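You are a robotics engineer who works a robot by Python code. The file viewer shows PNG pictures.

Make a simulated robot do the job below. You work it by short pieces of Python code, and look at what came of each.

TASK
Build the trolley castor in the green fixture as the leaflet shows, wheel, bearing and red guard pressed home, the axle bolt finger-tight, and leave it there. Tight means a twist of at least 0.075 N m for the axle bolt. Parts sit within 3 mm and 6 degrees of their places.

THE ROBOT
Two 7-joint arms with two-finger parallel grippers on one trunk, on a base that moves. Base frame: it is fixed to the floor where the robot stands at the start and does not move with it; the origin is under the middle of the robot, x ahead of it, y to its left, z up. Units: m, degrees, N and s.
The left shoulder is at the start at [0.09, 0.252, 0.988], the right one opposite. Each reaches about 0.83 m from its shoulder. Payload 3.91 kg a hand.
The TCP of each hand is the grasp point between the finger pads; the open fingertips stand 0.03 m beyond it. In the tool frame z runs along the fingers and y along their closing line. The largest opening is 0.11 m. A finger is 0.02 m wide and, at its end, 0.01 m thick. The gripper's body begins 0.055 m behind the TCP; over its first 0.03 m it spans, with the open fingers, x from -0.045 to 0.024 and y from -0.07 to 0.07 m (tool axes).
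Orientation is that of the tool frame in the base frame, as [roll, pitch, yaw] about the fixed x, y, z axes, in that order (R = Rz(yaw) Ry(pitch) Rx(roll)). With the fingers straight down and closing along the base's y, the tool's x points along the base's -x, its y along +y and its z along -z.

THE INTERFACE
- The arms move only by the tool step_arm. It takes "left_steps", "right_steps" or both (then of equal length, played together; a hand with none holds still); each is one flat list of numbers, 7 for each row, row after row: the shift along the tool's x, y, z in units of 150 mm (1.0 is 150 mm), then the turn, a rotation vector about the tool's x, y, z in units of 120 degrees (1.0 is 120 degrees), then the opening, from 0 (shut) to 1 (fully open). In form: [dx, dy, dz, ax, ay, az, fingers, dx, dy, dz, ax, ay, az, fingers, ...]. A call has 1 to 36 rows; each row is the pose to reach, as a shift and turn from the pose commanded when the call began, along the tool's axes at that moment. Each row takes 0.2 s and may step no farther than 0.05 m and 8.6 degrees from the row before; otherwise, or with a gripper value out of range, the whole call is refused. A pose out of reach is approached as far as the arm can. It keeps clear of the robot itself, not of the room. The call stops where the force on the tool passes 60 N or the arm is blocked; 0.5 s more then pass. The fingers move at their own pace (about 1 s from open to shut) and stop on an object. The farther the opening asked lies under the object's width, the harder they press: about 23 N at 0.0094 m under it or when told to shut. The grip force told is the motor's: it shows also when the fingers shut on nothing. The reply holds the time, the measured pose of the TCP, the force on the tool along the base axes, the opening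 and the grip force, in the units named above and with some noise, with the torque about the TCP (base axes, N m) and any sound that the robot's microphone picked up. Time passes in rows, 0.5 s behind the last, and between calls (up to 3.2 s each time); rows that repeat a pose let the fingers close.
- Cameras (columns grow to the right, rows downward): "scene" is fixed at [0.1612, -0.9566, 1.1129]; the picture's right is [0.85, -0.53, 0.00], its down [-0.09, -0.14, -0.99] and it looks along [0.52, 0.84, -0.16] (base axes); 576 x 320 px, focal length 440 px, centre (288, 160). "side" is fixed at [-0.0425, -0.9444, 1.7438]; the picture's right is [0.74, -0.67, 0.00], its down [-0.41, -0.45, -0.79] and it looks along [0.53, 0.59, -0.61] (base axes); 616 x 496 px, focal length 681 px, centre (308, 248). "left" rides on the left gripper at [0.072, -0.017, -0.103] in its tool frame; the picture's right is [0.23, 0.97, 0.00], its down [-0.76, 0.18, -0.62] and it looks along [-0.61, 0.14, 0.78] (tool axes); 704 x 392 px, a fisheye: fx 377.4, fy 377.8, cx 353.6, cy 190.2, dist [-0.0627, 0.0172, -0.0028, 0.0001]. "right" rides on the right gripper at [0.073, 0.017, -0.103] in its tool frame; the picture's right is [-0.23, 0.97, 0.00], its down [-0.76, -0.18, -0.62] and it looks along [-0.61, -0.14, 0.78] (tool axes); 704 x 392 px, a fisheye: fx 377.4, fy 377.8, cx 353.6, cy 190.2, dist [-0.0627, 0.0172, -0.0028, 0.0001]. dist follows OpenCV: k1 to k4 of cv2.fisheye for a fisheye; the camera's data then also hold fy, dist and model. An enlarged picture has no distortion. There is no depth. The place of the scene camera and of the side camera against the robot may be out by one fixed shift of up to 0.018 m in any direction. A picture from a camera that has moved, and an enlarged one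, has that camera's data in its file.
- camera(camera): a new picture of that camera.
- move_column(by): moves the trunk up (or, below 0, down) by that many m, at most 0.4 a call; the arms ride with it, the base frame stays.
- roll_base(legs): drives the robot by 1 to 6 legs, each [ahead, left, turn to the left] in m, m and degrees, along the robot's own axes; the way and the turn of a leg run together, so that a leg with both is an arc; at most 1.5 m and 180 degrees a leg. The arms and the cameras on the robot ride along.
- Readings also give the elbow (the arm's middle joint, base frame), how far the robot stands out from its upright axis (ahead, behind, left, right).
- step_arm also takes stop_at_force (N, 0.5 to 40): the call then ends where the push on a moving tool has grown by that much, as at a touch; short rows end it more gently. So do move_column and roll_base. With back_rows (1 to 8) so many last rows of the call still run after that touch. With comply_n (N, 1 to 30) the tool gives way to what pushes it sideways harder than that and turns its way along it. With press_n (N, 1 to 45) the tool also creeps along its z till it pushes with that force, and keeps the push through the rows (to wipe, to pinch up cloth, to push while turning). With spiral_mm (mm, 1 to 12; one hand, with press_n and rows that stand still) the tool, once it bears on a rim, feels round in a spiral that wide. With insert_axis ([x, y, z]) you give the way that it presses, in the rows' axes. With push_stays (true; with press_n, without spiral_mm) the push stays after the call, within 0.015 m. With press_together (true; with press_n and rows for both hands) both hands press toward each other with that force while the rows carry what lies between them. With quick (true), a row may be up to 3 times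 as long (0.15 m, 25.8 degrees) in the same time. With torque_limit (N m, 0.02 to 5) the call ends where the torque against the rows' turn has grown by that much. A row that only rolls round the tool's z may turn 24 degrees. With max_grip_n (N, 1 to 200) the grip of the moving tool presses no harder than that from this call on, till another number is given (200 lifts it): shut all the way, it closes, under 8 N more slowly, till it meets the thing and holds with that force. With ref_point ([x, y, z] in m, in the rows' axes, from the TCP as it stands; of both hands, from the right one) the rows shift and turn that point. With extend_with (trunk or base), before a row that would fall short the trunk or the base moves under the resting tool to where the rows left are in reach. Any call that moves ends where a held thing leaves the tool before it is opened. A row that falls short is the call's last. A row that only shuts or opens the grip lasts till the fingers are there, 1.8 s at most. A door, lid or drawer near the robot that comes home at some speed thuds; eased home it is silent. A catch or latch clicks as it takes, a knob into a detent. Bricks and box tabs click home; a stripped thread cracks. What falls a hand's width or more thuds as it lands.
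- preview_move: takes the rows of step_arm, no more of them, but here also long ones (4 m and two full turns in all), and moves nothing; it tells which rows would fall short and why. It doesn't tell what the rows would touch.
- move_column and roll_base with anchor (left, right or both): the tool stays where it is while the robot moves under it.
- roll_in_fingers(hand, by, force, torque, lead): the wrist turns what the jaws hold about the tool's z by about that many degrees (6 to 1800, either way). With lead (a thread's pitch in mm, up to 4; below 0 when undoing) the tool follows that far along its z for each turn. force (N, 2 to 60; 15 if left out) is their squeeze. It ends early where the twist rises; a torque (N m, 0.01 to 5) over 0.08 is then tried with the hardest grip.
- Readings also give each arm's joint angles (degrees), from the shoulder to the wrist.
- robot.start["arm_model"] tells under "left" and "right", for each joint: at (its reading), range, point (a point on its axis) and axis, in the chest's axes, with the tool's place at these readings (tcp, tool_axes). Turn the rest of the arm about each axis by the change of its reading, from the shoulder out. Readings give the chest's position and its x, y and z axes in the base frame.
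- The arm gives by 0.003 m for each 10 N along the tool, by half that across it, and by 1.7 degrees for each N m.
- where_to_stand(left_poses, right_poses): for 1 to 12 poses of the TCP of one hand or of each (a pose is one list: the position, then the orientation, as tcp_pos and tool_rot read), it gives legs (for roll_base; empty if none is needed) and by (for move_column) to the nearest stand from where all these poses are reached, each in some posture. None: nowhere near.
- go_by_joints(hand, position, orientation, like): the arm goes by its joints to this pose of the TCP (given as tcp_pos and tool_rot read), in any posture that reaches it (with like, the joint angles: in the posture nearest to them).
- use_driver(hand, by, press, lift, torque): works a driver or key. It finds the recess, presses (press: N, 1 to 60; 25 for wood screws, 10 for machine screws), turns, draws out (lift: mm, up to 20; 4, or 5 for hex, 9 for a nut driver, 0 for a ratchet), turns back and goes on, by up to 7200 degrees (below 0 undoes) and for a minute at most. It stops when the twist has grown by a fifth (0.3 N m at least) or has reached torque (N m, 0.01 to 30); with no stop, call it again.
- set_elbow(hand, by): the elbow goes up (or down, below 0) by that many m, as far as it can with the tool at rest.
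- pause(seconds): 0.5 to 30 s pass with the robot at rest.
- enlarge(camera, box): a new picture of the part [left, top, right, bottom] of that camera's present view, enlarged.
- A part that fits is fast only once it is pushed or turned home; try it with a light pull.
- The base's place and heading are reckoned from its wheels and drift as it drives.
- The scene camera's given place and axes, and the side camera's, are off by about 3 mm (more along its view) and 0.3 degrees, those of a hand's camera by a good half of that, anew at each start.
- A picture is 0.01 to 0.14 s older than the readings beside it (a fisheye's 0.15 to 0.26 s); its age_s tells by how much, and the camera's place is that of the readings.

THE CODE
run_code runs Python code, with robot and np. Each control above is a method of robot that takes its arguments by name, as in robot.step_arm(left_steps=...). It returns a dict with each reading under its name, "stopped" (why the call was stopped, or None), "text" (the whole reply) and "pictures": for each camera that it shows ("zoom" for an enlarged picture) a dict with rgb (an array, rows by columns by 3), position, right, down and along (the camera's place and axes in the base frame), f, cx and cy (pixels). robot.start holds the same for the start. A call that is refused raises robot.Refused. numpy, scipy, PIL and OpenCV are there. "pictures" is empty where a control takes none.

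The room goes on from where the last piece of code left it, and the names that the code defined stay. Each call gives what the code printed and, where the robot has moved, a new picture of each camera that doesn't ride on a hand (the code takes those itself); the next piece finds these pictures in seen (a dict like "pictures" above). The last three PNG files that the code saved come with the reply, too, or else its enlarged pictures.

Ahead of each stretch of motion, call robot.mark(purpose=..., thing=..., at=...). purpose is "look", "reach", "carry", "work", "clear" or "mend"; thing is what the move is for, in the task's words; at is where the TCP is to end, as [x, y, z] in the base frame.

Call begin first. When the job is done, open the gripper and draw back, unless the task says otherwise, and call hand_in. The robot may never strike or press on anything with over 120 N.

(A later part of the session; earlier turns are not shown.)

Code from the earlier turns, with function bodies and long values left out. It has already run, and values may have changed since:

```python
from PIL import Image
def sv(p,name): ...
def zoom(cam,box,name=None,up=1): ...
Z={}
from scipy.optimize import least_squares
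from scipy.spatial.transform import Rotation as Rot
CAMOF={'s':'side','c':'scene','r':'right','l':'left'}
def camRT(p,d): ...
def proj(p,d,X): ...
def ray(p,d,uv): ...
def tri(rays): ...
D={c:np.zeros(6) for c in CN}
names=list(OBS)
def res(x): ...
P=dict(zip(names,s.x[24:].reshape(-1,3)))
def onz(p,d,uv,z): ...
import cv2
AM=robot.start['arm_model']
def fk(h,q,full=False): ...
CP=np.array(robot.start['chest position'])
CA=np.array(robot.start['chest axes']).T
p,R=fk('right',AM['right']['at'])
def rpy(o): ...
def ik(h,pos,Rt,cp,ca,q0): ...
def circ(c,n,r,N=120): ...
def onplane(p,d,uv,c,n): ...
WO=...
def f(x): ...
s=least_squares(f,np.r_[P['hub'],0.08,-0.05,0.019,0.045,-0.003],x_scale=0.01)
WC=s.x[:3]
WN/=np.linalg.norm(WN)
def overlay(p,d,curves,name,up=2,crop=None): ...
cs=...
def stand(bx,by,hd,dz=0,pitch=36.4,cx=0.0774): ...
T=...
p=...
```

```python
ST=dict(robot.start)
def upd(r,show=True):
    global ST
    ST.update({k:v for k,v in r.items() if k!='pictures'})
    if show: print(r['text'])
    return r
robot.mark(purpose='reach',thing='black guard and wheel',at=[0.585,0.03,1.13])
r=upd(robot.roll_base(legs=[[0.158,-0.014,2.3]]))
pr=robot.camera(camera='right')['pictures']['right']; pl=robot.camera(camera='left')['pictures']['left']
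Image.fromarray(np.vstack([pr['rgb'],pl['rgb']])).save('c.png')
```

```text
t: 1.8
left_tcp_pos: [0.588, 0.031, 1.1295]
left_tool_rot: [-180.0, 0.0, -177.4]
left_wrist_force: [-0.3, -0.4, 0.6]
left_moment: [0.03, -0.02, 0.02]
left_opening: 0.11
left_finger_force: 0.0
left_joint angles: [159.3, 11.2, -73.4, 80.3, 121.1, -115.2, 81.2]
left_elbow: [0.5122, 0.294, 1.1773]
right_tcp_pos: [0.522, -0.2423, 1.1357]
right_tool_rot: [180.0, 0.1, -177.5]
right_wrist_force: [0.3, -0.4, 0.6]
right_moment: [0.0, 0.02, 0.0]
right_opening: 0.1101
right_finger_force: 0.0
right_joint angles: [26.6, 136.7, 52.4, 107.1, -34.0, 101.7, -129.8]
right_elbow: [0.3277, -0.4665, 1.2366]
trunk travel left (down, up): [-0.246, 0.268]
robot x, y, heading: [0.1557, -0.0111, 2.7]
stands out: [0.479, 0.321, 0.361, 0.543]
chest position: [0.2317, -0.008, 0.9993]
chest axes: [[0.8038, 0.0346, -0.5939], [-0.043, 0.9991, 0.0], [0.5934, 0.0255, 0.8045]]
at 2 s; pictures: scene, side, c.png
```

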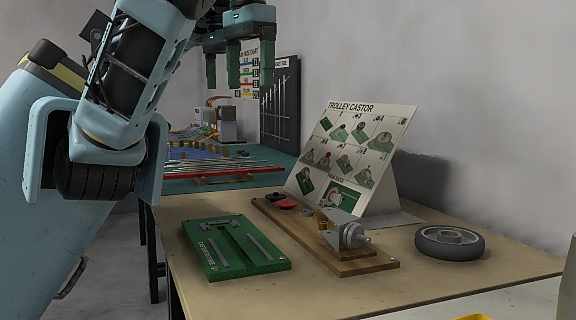

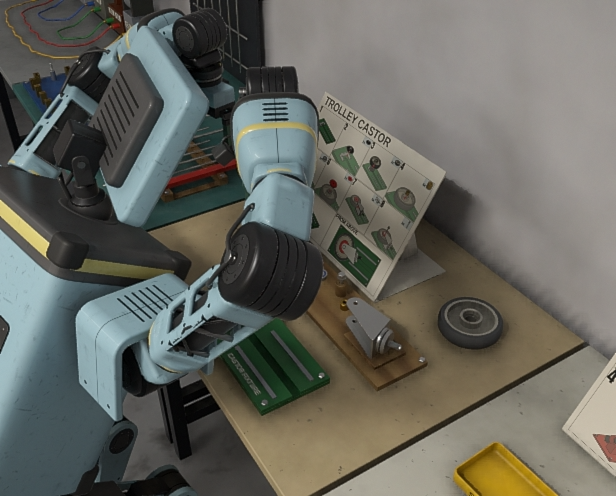

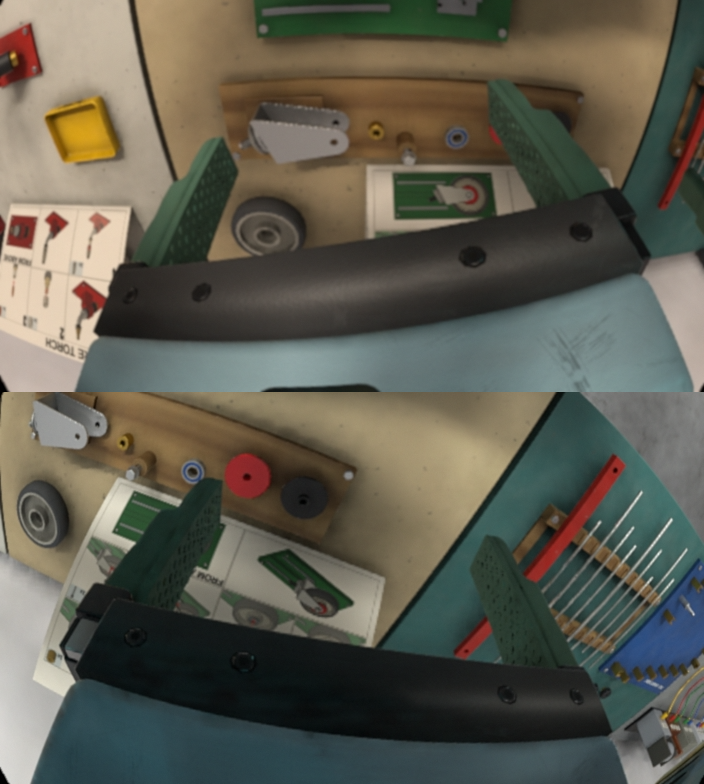

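```python
def fproj(p,X):
    R,t=camRT(p,np.zeros(6)); q=(np.atleast_2d(X)-t)@R
    if 'dist' not in p: return np.c_[p['f']*q[:,0]/q[:,2]+p['cx'],p['f']*q[:,1]/q[:,2]+p['cy']]
    r=np.hypot(q[:,0],q[:,1]); th=np.arctan2(r,q[:,2]); k=p['dist']; td=th*(1+k[0]*th**2+k[1]*th**4+k[2]*th**6+k[3]*th**8)
    return np.c_[p['f']*td*q[:,0]/r+p['cx'],p['fy']*td*q[:,1]/r+p['cy']]
def look(cam,X,half,name=None,up=1):
    p=robot.camera(camera=cam)['pictures'][cam]; u,v=fproj(p,X)[0]; H,W=p['rgb'].shape[:2]
    h=half*p['f']/np.linalg.norm(np.array(X)-p['position'])
    hx=h*(W/H if cam in('scene','side') else 1)
    box=[int(max(0,u-hx)),int(max(0,v-h)),int(min(W,u+hx)),int(min(H,v+h))]
    z=zoom(cam,box,name,up); z['cam']=cam; return z
for h,p in (('right',pr),('left',pl)):
    print(h,{k:v for k,v in p.items() if k in('position','right','down','along')})
    print(robot.camera(camera=h)['pictures'][h]['position'])
    print('start model tcp',CA@fk(h,AM[h]['at'])[0]+CP)
Z['r4']=zoom('right',[215,10,400,180],'a.png',2)
Z['r5']=zoom('right',[360,0,530,175],'b.png',2)
Z['l4']=zoom('left',[175,10,365,150],'c.png',2)
for k in ['r4','r5','l4']:
    print(k,{n:tuple(np.round(proj(Z[k],D[CAMOF[k[0]]],P[n])[0]*2).astype(int).tolist()) for n in names if np.all(np.abs(proj(Z[k],D[CAMOF[k[0]]],P[n])[0]-352)<352)})
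```

```text
right {'position': array([ 0.4492, -0.2275,  1.24  ]), 'right': array([ 0.186 ,  0.9825, -0.0011]), 'down': array([ 0.7679, -0.1448,  0.6241]), 'along': array([ 0.613 , -0.117 , -0.7814])}
[ 0.4492 -0.2275  1.24  ]
start model tcp [ 0.3552 -0.2466  1.1358]
left {'position': array([0.5159, 0.0119, 1.2316]), 'right': array([-0.2689,  0.9632, -0.0005]), 'down': array([0.754 , 0.2108, 0.6222]), 'along': array([ 0.5994,  0.167 , -0.7828])}
[0.5159 0.0119 1.2316]
start model tcp [0.4323 0.0243 1.1301]
r4 {'B_FR': (401, 256), 'F_FR': (360, 328), 'bb2': (255, 1202), 'W1': (95, 686), 'W4': (231, 1221), 'pad1': (301, 805), 'pad2': (850, 799), 'fk_top': (932, 1116), 'fk_low': (943, 986), 'fk_cF': (550, 1255), 'fk_cN': (348, 970), 'fk_stud': (297, 1126), 'spacer': (1212, 1053)}
r5 {'B_FL': (1073, 352), 'F_FL': (1103, 421), 'G4': (596, 104), 'G5': (579, 230), 'G6': (874, 228), 'G8': (938, 99), 'G10': (800, 100), 'p4': (802, 131), 'p5': (608, 166), 'spacer': (123, 1137), 'bearing': (664, 1163), 'red': (1058, 1073), 'bolt': (335, 1321)}
l4 {'F_FL': (717, 97), 'bb1': (1297, 835), 'W2': (1352, 807), 'W3': (1119, 1270), 'bearing': (222, 755), 'red': (632, 823), 'black': (1011, 1006)}
at 2 s; pictures: a.png, b.png, c.png
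```

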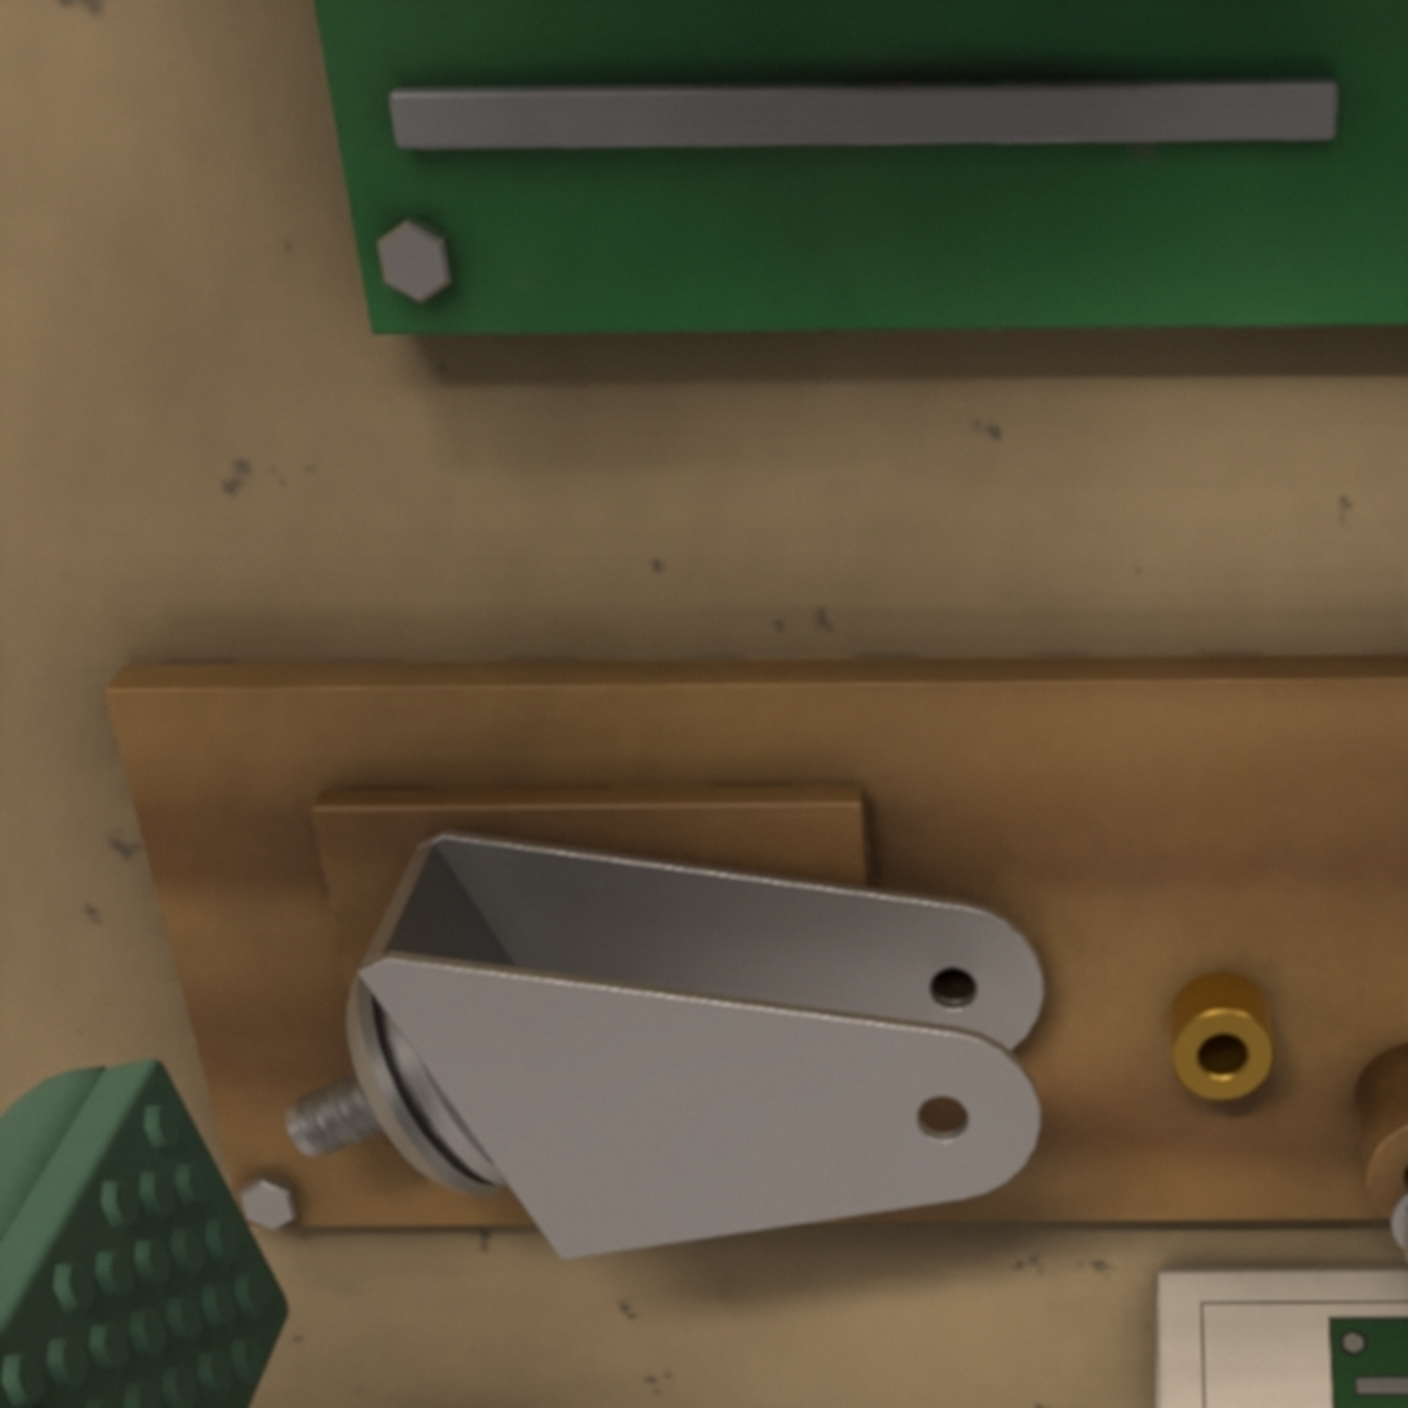

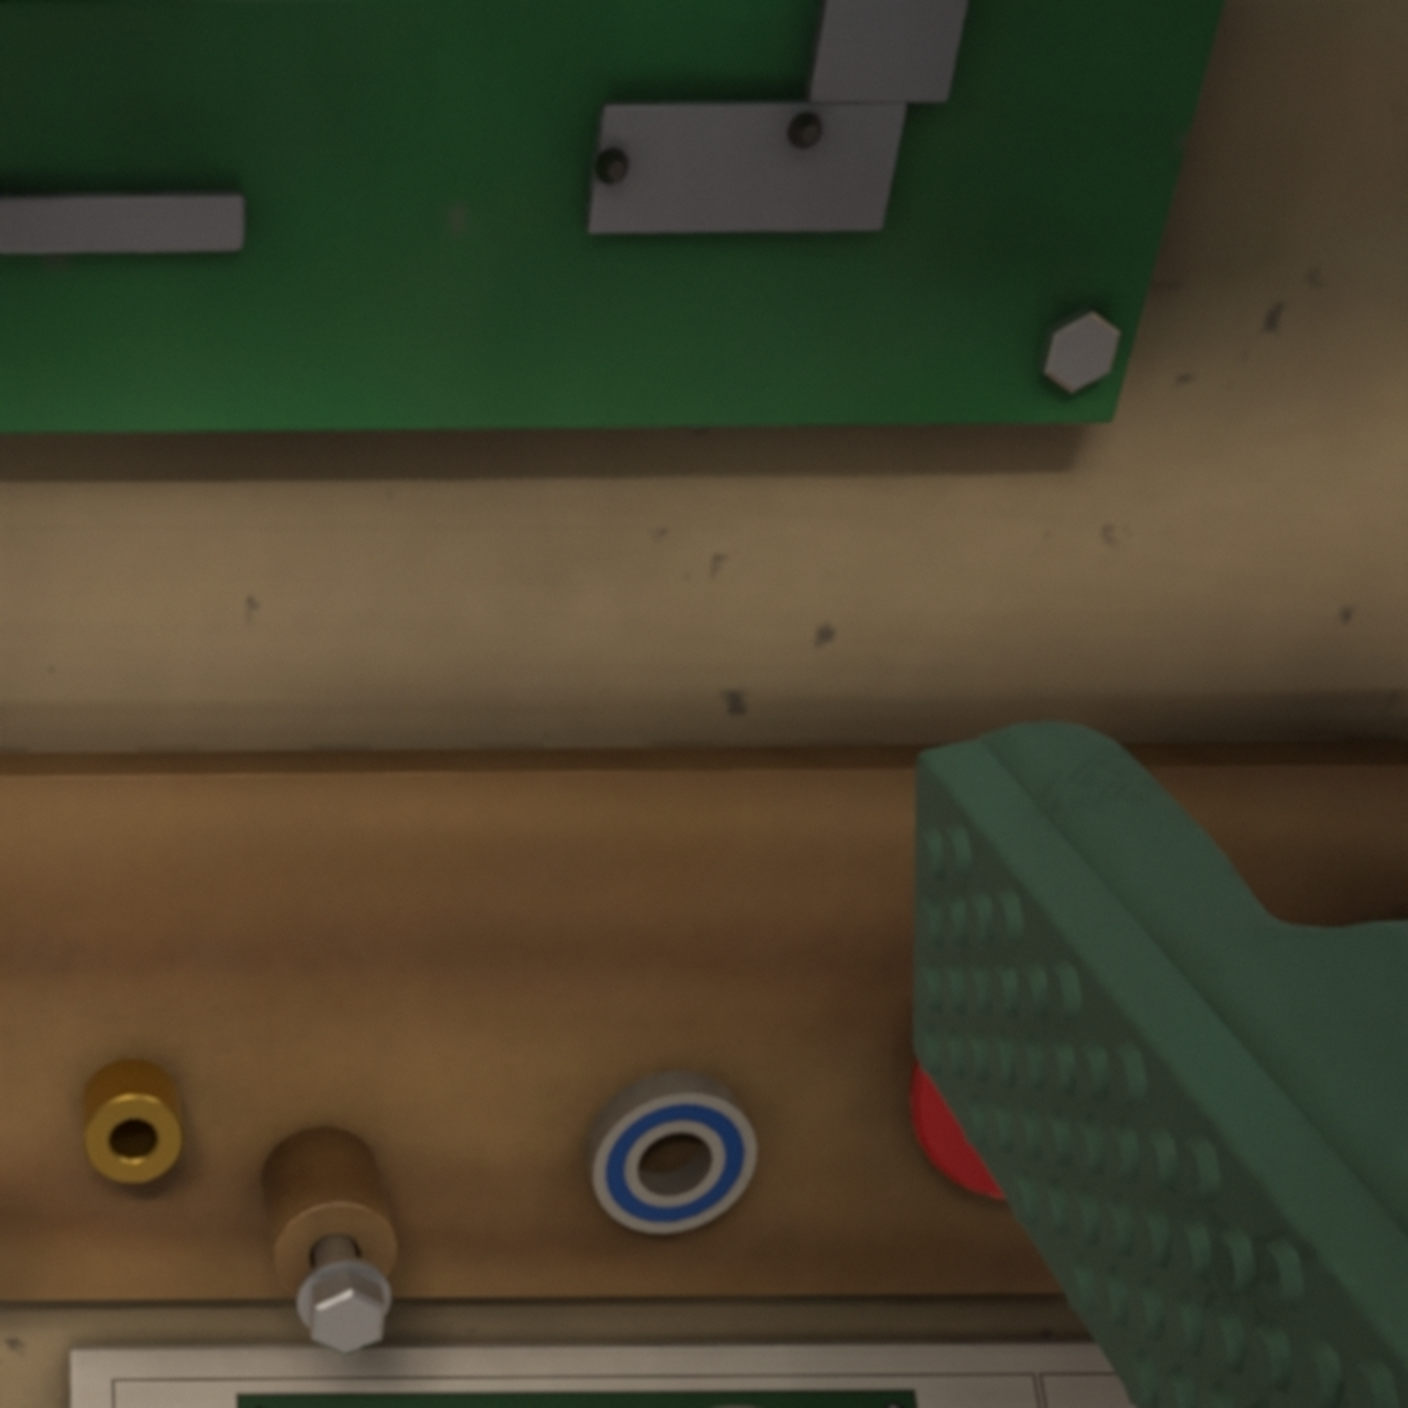

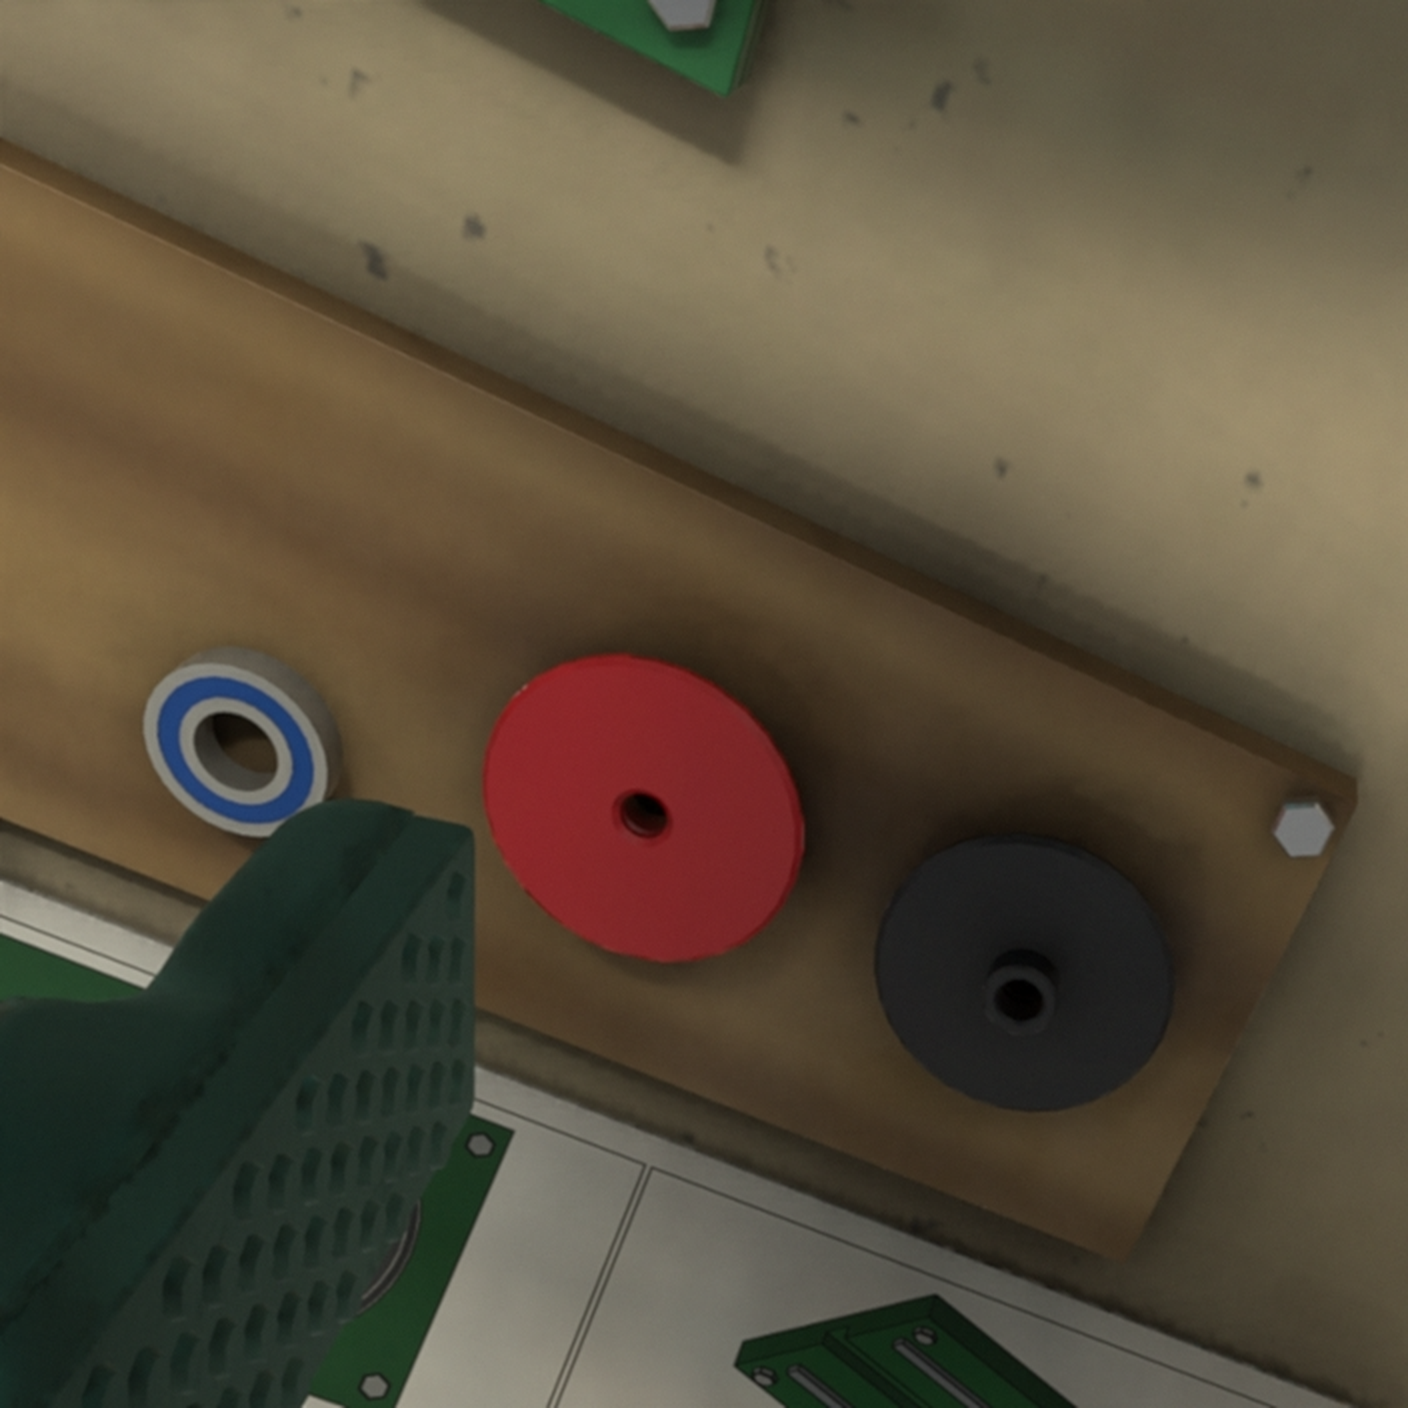

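```python
def Rcam(p): return camRT(p,np.zeros(6))[0]
MR={};MT={}
tips={'right':[('r5',(918,755),(0.01,0.055)),('r5',(914,1054),(-0.01,0.055)),('r4',(160,1060),(0.01,-0.055)),('r4',(290,1308),(-0.01,-0.055)),('r1',(669,659),(0.01,0.055)),('r1',(665,975),(-0.01,0.055))],
'left':[('l4',(473,826),(0.01,-0.055)),('l4',(475,1110),(-0.01,-0.055)),('l1',(673,1021),(0.01,-0.055)),('l1',(675,1373),(-0.01,-0.055))]}
for h,k0,k1,nom in (('right','r1','r4',[0.073,0.017,-0.103]),('left','l1','l4',[0.072,-0.017,-0.103])):
    Ra=rpy(robot.start[h+'_tool_rot']).T@Rcam(Z[k0]); Rb=rpy(ST[h+'_tool_rot']).T@Rcam(Z[k1])
    print(np.degrees(Rot.from_matrix(Ra.T@Rb).as_rotvec()))
    MR[h]=Rot.from_matrix([Ra,Rb]).mean().as_matrix(); MT[h]=np.array(nom)
    for k,uv,xy in tips[h]:
        p=Z[k]; v=MR[h]@np.array([(uv[0]/2-p['cx'])/p['f'],(uv[1]/2-p['cy'])/p['f'],1])
        print(h,xy,(MT[h]+v*(0.03-MT[h][2])/v[2])*1000)
Z['l5']=zoom('left',[430,110,550,230],'a.png',2)
Z['l6']=zoom('left',[20,0,170,110],'b.png',2)
print(ST['left_joint angles'],ST['left_tcp_pos'])
```

```text
[0.0731 0.0032 0.0984]
right (0.01, 0.055) [10.6838 56.3326 30.    ]
right (-0.01, 0.055) [-8.6102 56.2248 30.    ]
right (0.01, -0.055) [ 10.8713 -55.0818  30.    ]
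right (-0.01, -0.055) [ -8.3003 -55.1467  30.    ]
right (0.01, 0.055) [10.8222 56.2835 30.    ]
right (-0.01, 0.055) [-8.4583 56.1844 30.    ]
[ 0.1251 -0.1262  0.1527]
left (0.01, -0.055) [  7.3674 -55.0811  30.    ]
left (-0.01, -0.055) [-12.3744 -54.97    30.    ]
left (0.01, -0.055) [  7.3102 -55.0341  30.    ]
left (-0.01, -0.055) [-12.306  -54.9442  30.    ]
[159.3, 11.2, -73.4, 80.3, 121.1, -115.2, 81.2] [0.588, 0.031, 1.1295]
at 2 s; pictures: a.png, b.png
```

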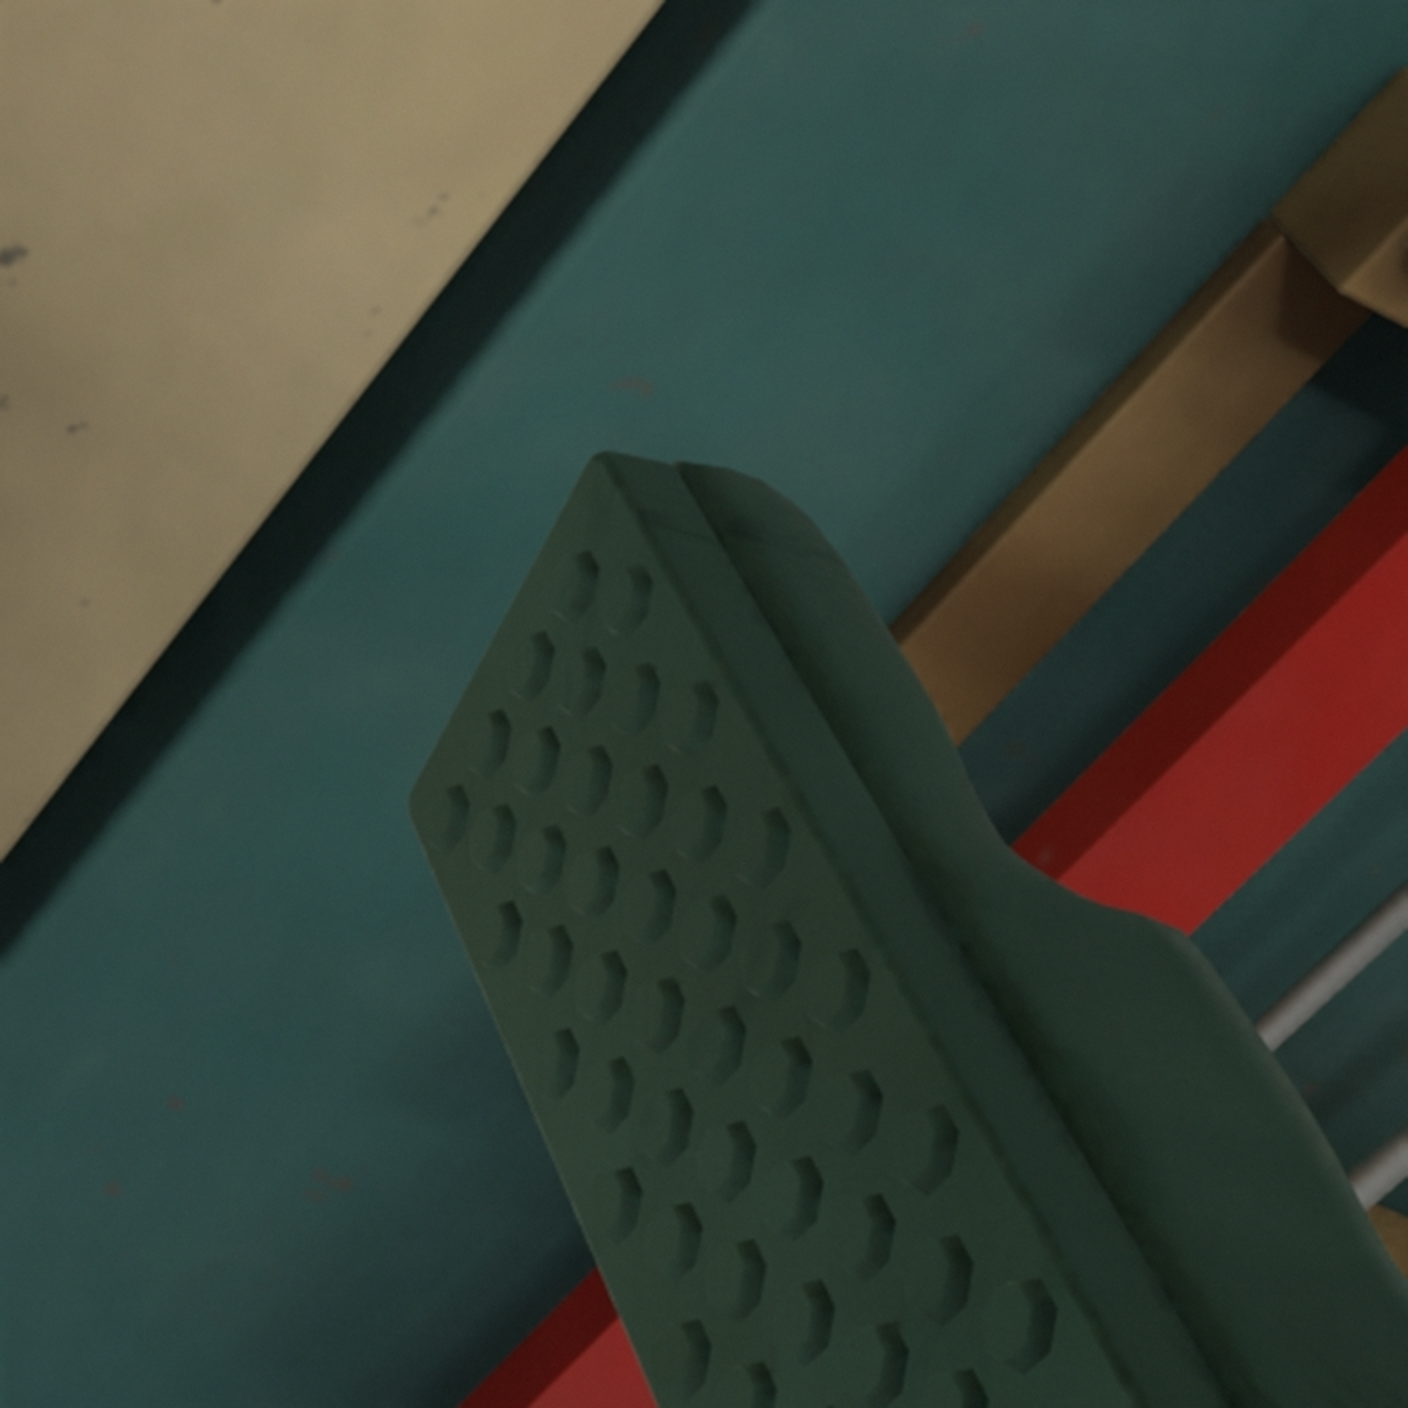

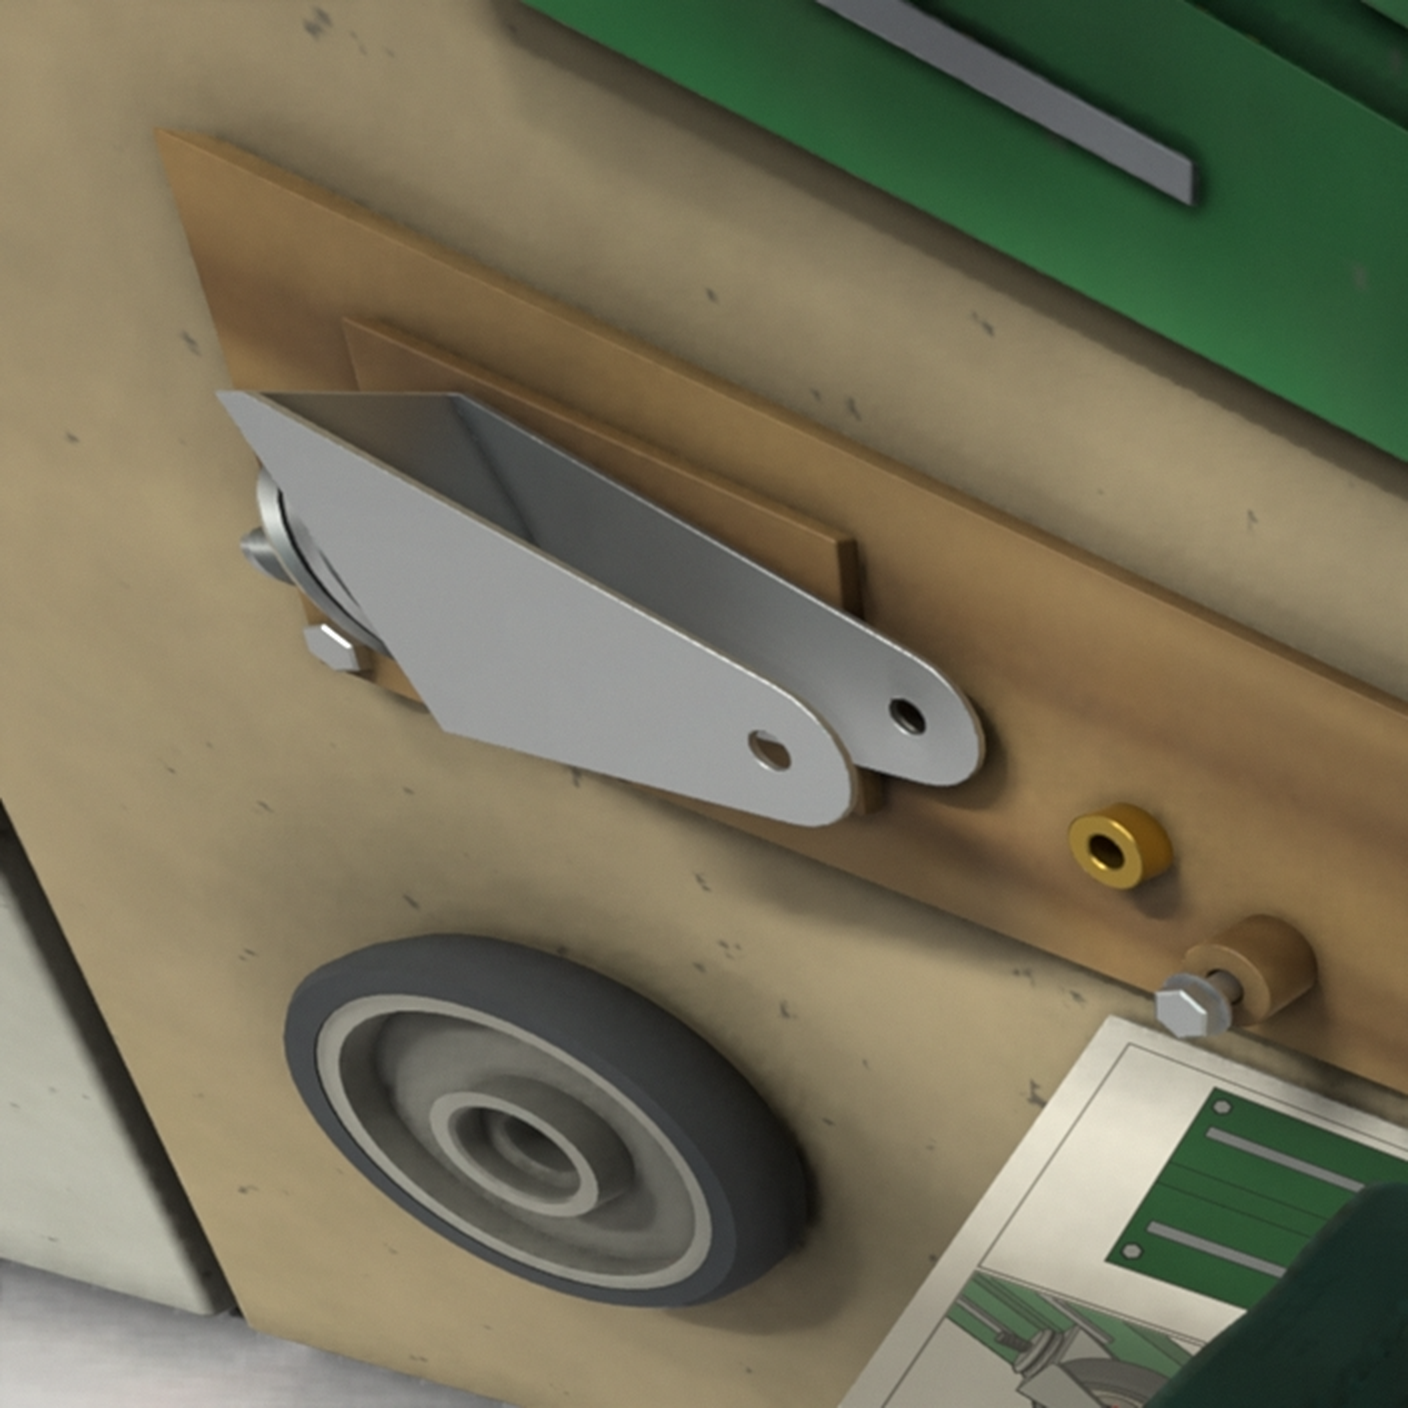

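```python
tips['left']+= [('l5',(598,449),(0.01,0.055)),('l5',(405,803),(-0.01,0.055))]
for h in tips:
    pts={}
    for k,uv,xy in tips[h]:
        p=Z[k]; v=MR[h]@np.array([(uv[0]/2-p['cx'])/p['f'],(uv[1]/2-p['cy'])/p['f'],1])
        pts.setdefault(xy,[]).append(MT[h]+v*(0.03-MT[h][2])/v[2])
    pts={k:np.mean(v,0) for k,v in pts.items()}
    c=np.mean(list(pts.values()),0); gap=sum(np.sign(k[1])*v[1] for k,v in pts.items())/2
    print(h,c*1000,gap*1000,[v*1000 for v in pts.values()])
    MT[h]=np.array([0,0,0.03])+(MT[h]-c)*0.1108/gap; print(MT[h])
def pnp(obs,h,srot=0.15,verbose=True):
    # obs: list of (pic, X, uv at 2x)
    def f(d): return np.r_[np.concatenate([(proj(p,d,X)[0]-np.array(uv)/2)/np.hypot(0.7,0.0002*p['f']/np.linalg.norm(X-p['position'])) for p,X,uv in obs]),d[:3]/0.004,(d[3:]-D[h][3:])/np.radians(srot)]
    s=least_squares(f,np.zeros(6),x_scale=1e-3); d=s.x
    R,t=camRT(obs[0][0],d); Rt=R@MR[h].T; tcp=t-Rt@MT[h]
    if verbose: print(h,'tcp in map',tcp,'rot',Rot.from_matrix(Rt).as_euler('xyz',degrees=True).round(2),'map-reading',(tcp-ST[h+'_tcp_pos'])*1000,'cam shift',(t-obs[0][0]['position'])*1000,'maxres',np.abs(s.fun[:-6]).max().round(1))
    return d,tcp,Rt
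O2={'r4':{'B_FR':(414,261),'F_FR':(373,333),'bb2':(268,1205),'W1':(107,689),'pad1':(312,808),'pad2':(861,800),'fk_top':(943,1118),'fk_low':(953,988),'fk_cF':(562,1258),'fk_cN':(359,971),'spacer':(1222,1054)},
'r5':{'B_FL':(1082,352),'F_FL':(1112,421),'G4':(604,105),'G5':(587,233),'G6':(882,229),'G8':(947,100),'G10':(809,100),'spacer':(133,1138),'bearing':(674,1163),'bolt':(347,1322)},
'l4':{'F_FL':(725,96),'bb1':(1304,828),'W2':(1358,799),'W3':(1124,1260),'bearing':(236,750),'red':(642,817),'black':(1020,999)},
'l6':{'W1':(156,130),'pad1':(341,319),'pad2':(836,541),'fk_top':(770,751),'fk_low':(908,716),'fk_cF':(444,730),'fk_cN':(216,392),'spacer':(1107,852),'bolt':(1179,1012),'bb2':(331,648),'hub':(514,1154)}}
OFF={}
for h in ('right','left'):
    d,tcp,Rt=pnp([(Z[k],P[n],uv) for k in O2 if k[0]==h[0] for n,uv in O2[k].items()],h)
    print(np.degrees(d[3:]))
    cp=np.array(ST['chest position']); ca=np.array(ST['chest axes']).T
    print('model',ca@fk(h,ST[h+'_joint angles'])[0]+cp)
    OFF[h]=tcp; D[h+'2']=d
```

```text
right [ 1.1974  0.571  30.    ] 111.3705965667694 [array([10.753, 56.308, 30.   ]), array([-8.5343, 56.2046, 30.    ]), array([ 10.8713, -55.0818,  30.    ]), array([ -8.3003, -55.1467,  30.    ])]
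[ 0.0714  0.0163 -0.1023]
left [-2.459   0.8311 30.    ] 111.67688923578159 [array([  7.3388, -55.0576,  30.    ]), array([-12.3402, -54.9571,  30.    ]), array([ 7.2474, 56.7341, 30.    ]), array([-12.0821,  56.605 ,  30.    ])]
[ 0.0739 -0.0177 -0.102 ]
right tcp in map [ 0.5216 -0.2419  1.1389] rot [-179.97   -0.06 -177.66] map-reading [-0.4277  0.4113  3.1658] cam shift [ 0.4313 -0.9084  1.2471] maxres 1.1
[ 0.11  -0.156  0.038]
model [ 0.5223 -0.2422  1.1352]
left tcp in map [0.5882 0.0317 1.1325] rot [ 179.87    0.04 -177.63] map-reading [0.1986 0.731  3.0278] cam shift [-0.8351 -1.1353  2.7965] maxres 1.9
[-0.1272  0.0131  0.1828]
model [0.588  0.0316 1.1296]
at 2 s; pictures: none, as the robot has not moved
```

```python
from scipy.spatial.transform import Slerp
def Ryaw(y): return rpy([180,0,y])
CMD={h:dict(p=OFF[h].copy(),R=Ryaw(182.45),o=0.11) for h in ('left','right')}
def poly(pts,blend):
    pts=[np.array(p,float) for p in pts]; out=[pts[0]]
    for i in range(1,len(pts)-1):
        a,b,c=pts[i-1:i+2]; bl=blend[i-1] if hasattr(blend,'__len__') else blend
        la=np.linalg.norm(b-a); lc=np.linalg.norm(c-b)
        ra=min(bl,la*(0.95 if i==1 else 0.5)); rc=min(bl,lc*(0.95 if i==len(pts)-2 else 0.5))
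        p0=b+(a-b)/la*ra; p2=b+(c-b)/lc*rc
        out+=[(1-t)**2*p0+2*t*(1-t)*b+t*t*p2 for t in np.linspace(0,1,15)]
    out.append(pts[-1]); out=np.array(out); s=np.r_[0,np.cumsum(np.linalg.norm(np.diff(out,axis=0),axis=1))]
    return out,s
def sm(x): x=np.clip(x,0,1); return x*x*(3-2*x)
def plan(h,pts,R=None,o=None,v=0.04,blend=0.04,n=None,rspan=(0,1),ospan=(0,0.7)):
    c=CMD[h]; R=c['R'] if R is None else R; o=c['o'] if o is None else o
    out,s=poly([c['p']]+list(pts),blend); L=s[-1]
    rv=Rot.from_matrix(c['R'].T@R).as_rotvec(); ang=np.degrees(np.linalg.norm(rv))
    if n is None: n=int(max(2,np.ceil(1.5*L/v),np.ceil(1.5*ang/7.5/(rspan[1]-rspan[0]))))
    res=[]
    for t in np.arange(1,n+1)/n:
        p=np.array([np.interp(sm(t)*L,s,out[:,k]) for k in range(3)])
        res.append((p,c['R']@Rot.from_rotvec(rv*sm((t-rspan[0])/(rspan[1]-rspan[0]))).as_matrix(),c['o']+(o-c['o'])*np.clip((t-ospan[0])/(ospan[1]-ospan[0]),0,1)))
    return res
def hold(h,o=None,n=1): c=CMD[h]; return [(c['p'].copy(),c['R'],c['o'] if o is None else o)]*n
def rows(h,seq):
    c=CMD[h]; out=[]
    for p,R,o in seq: out+=list(c['R'].T@(p-c['p'])/0.15)+list(np.degrees(Rot.from_matrix(c['R'].T@R).as_rotvec())/120)+[min(1,max(0,o/0.11))]
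    return [float(x) for x in out]
def args(left,right):
    n=max(len(left or []),len(right or [])); a={}
    for h,s in (('left',left),('right',right)):
        if s: a[h+'_steps']=rows(h,s+[s[-1]]*(n-len(s)))
    return a
def prev(left=None,right=None): print(robot.preview_move(**args(left,right))['text'])
def go(left=None,right=None,**kw):
    r=upd(robot.step_arm(**args(left,right),**kw),False)
    skip=[h for h,s in (('left',left),('right',right)) if not s]+['trunk','robot x','stands','chest axes']
    print('\n'.join(l for l in r['text'].split('\n') if not any(l.startswith(k) for k in skip)))
    for h,s in (('left',left),('right',right)):
        if s:
            CMD[h]=dict(p=s[-1][0].copy(),R=s[-1][1],o=s[-1][2]); print(h,'cmd-reading mm',((CMD[h]['p']-r[h+'_tcp_pos'])*1000).round(1))
    return r
def up(z): return np.array([0,0,z])
sl=plan('left',[P['black']+up(0.13),P['black']+up(0.05)],R=Ryaw(180),o=0.03,blend=0.07)
sr=plan('right',[[0.74,-0.43,1.02],WC+up(0.11),WC+up(0.05)],R=Ryaw(150),o=0.058,blend=0.08)
print(len(sl),len(sr)); prev(sl,sr)
```

```text
11 19
every row is in reach
at 2 s; pictures: scene, side
```

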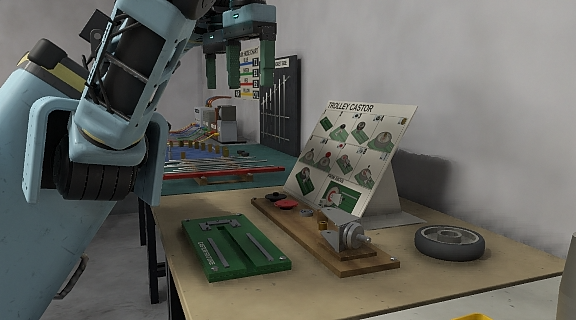

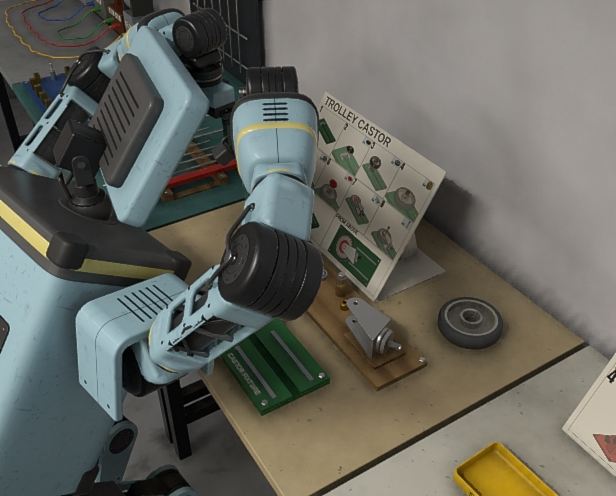

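```python
sl=plan('left',[P['black']+up(0.13),P['black']+up(0.045)],R=Ryaw(180),o=0.03,blend=0.07,n=17)
robot.mark(purpose='reach',thing='black guard',at=list(map(float,sl[-1][0])))
r=go(sl,sr)
def toolpic(p,h):
    # the same picture as a camera in the tool frame
    q=dict(p); q['position']=MT[h]; q['right'],q['down'],q['along']=MR[h].T; return q
def mappic(p,h):
    q=dict(p); c=CMD[h]; q['position']=c['p']+c['R']@MT[h]; q['right'],q['down'],q['along']=(c['R']@MR[h]).T; return q
O6=np.zeros(6); EZ=np.array([0,0,1.])
a=look('left',P['black'],0.05); overlay(mappic(a,'left'),O6,[circ(P['black'],EZ,0.0074,30),circ(P['black']-up(0.0085),EZ,0.029,60)],'a.png')
b=look('right',WC,0.065); overlay(mappic(b,'right'),O6,[circ(WC,EZ,0.0216,60),circ(WC-up(0.0025),EZ,0.0509,60)],'b.png')
c=look('scene',P['black']+up(0.005),0.05,'c.png',2)
```

```text
t: 5.8
left_tcp_pos: [0.7208, 0.0079, 0.8766]
left_tool_rot: [-179.7, -0.1, -179.5]
left_wrist_force: [0.1, 0.4, -0.8]
left_moment: [-0.02, -0.02, -0.02]
left_opening: 0.03
left_finger_force: 0.1
left_joint angles: [134.8, 7.5, -88.2, 74.7, 97.4, -94.9, 65.6]
left_elbow: [0.5647, 0.2736, 1.0368]
right_tcp_pos: [0.8362, -0.4447, 0.88]
right_tool_rot: [-179.8, 0.1, 150.2]
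right_wrist_force: [0.5, 0.0, -0.1]
right_moment: [0.02, -0.01, 0.01]
right_opening: 0.0592
right_finger_force: 0.0
right_joint angles: [-28.8, 143.4, 44.6, 46.1, -55.4, 84.0, -148.2]
right_elbow: [0.5303, -0.4281, 1.0845]
left joints allow a turn about the tool's z of: [230.0, -110.0]
right joints allow a turn about the tool's z of: [320.0, -20.0]
chest position: [0.2318, -0.008, 0.9993]
left cmd-reading mm [ 0.5 -1.   3. ]
right cmd-reading mm [-0.3  1.7  4.1]
at 6 s; pictures: scene, side, a.png, b.png, c.png
```

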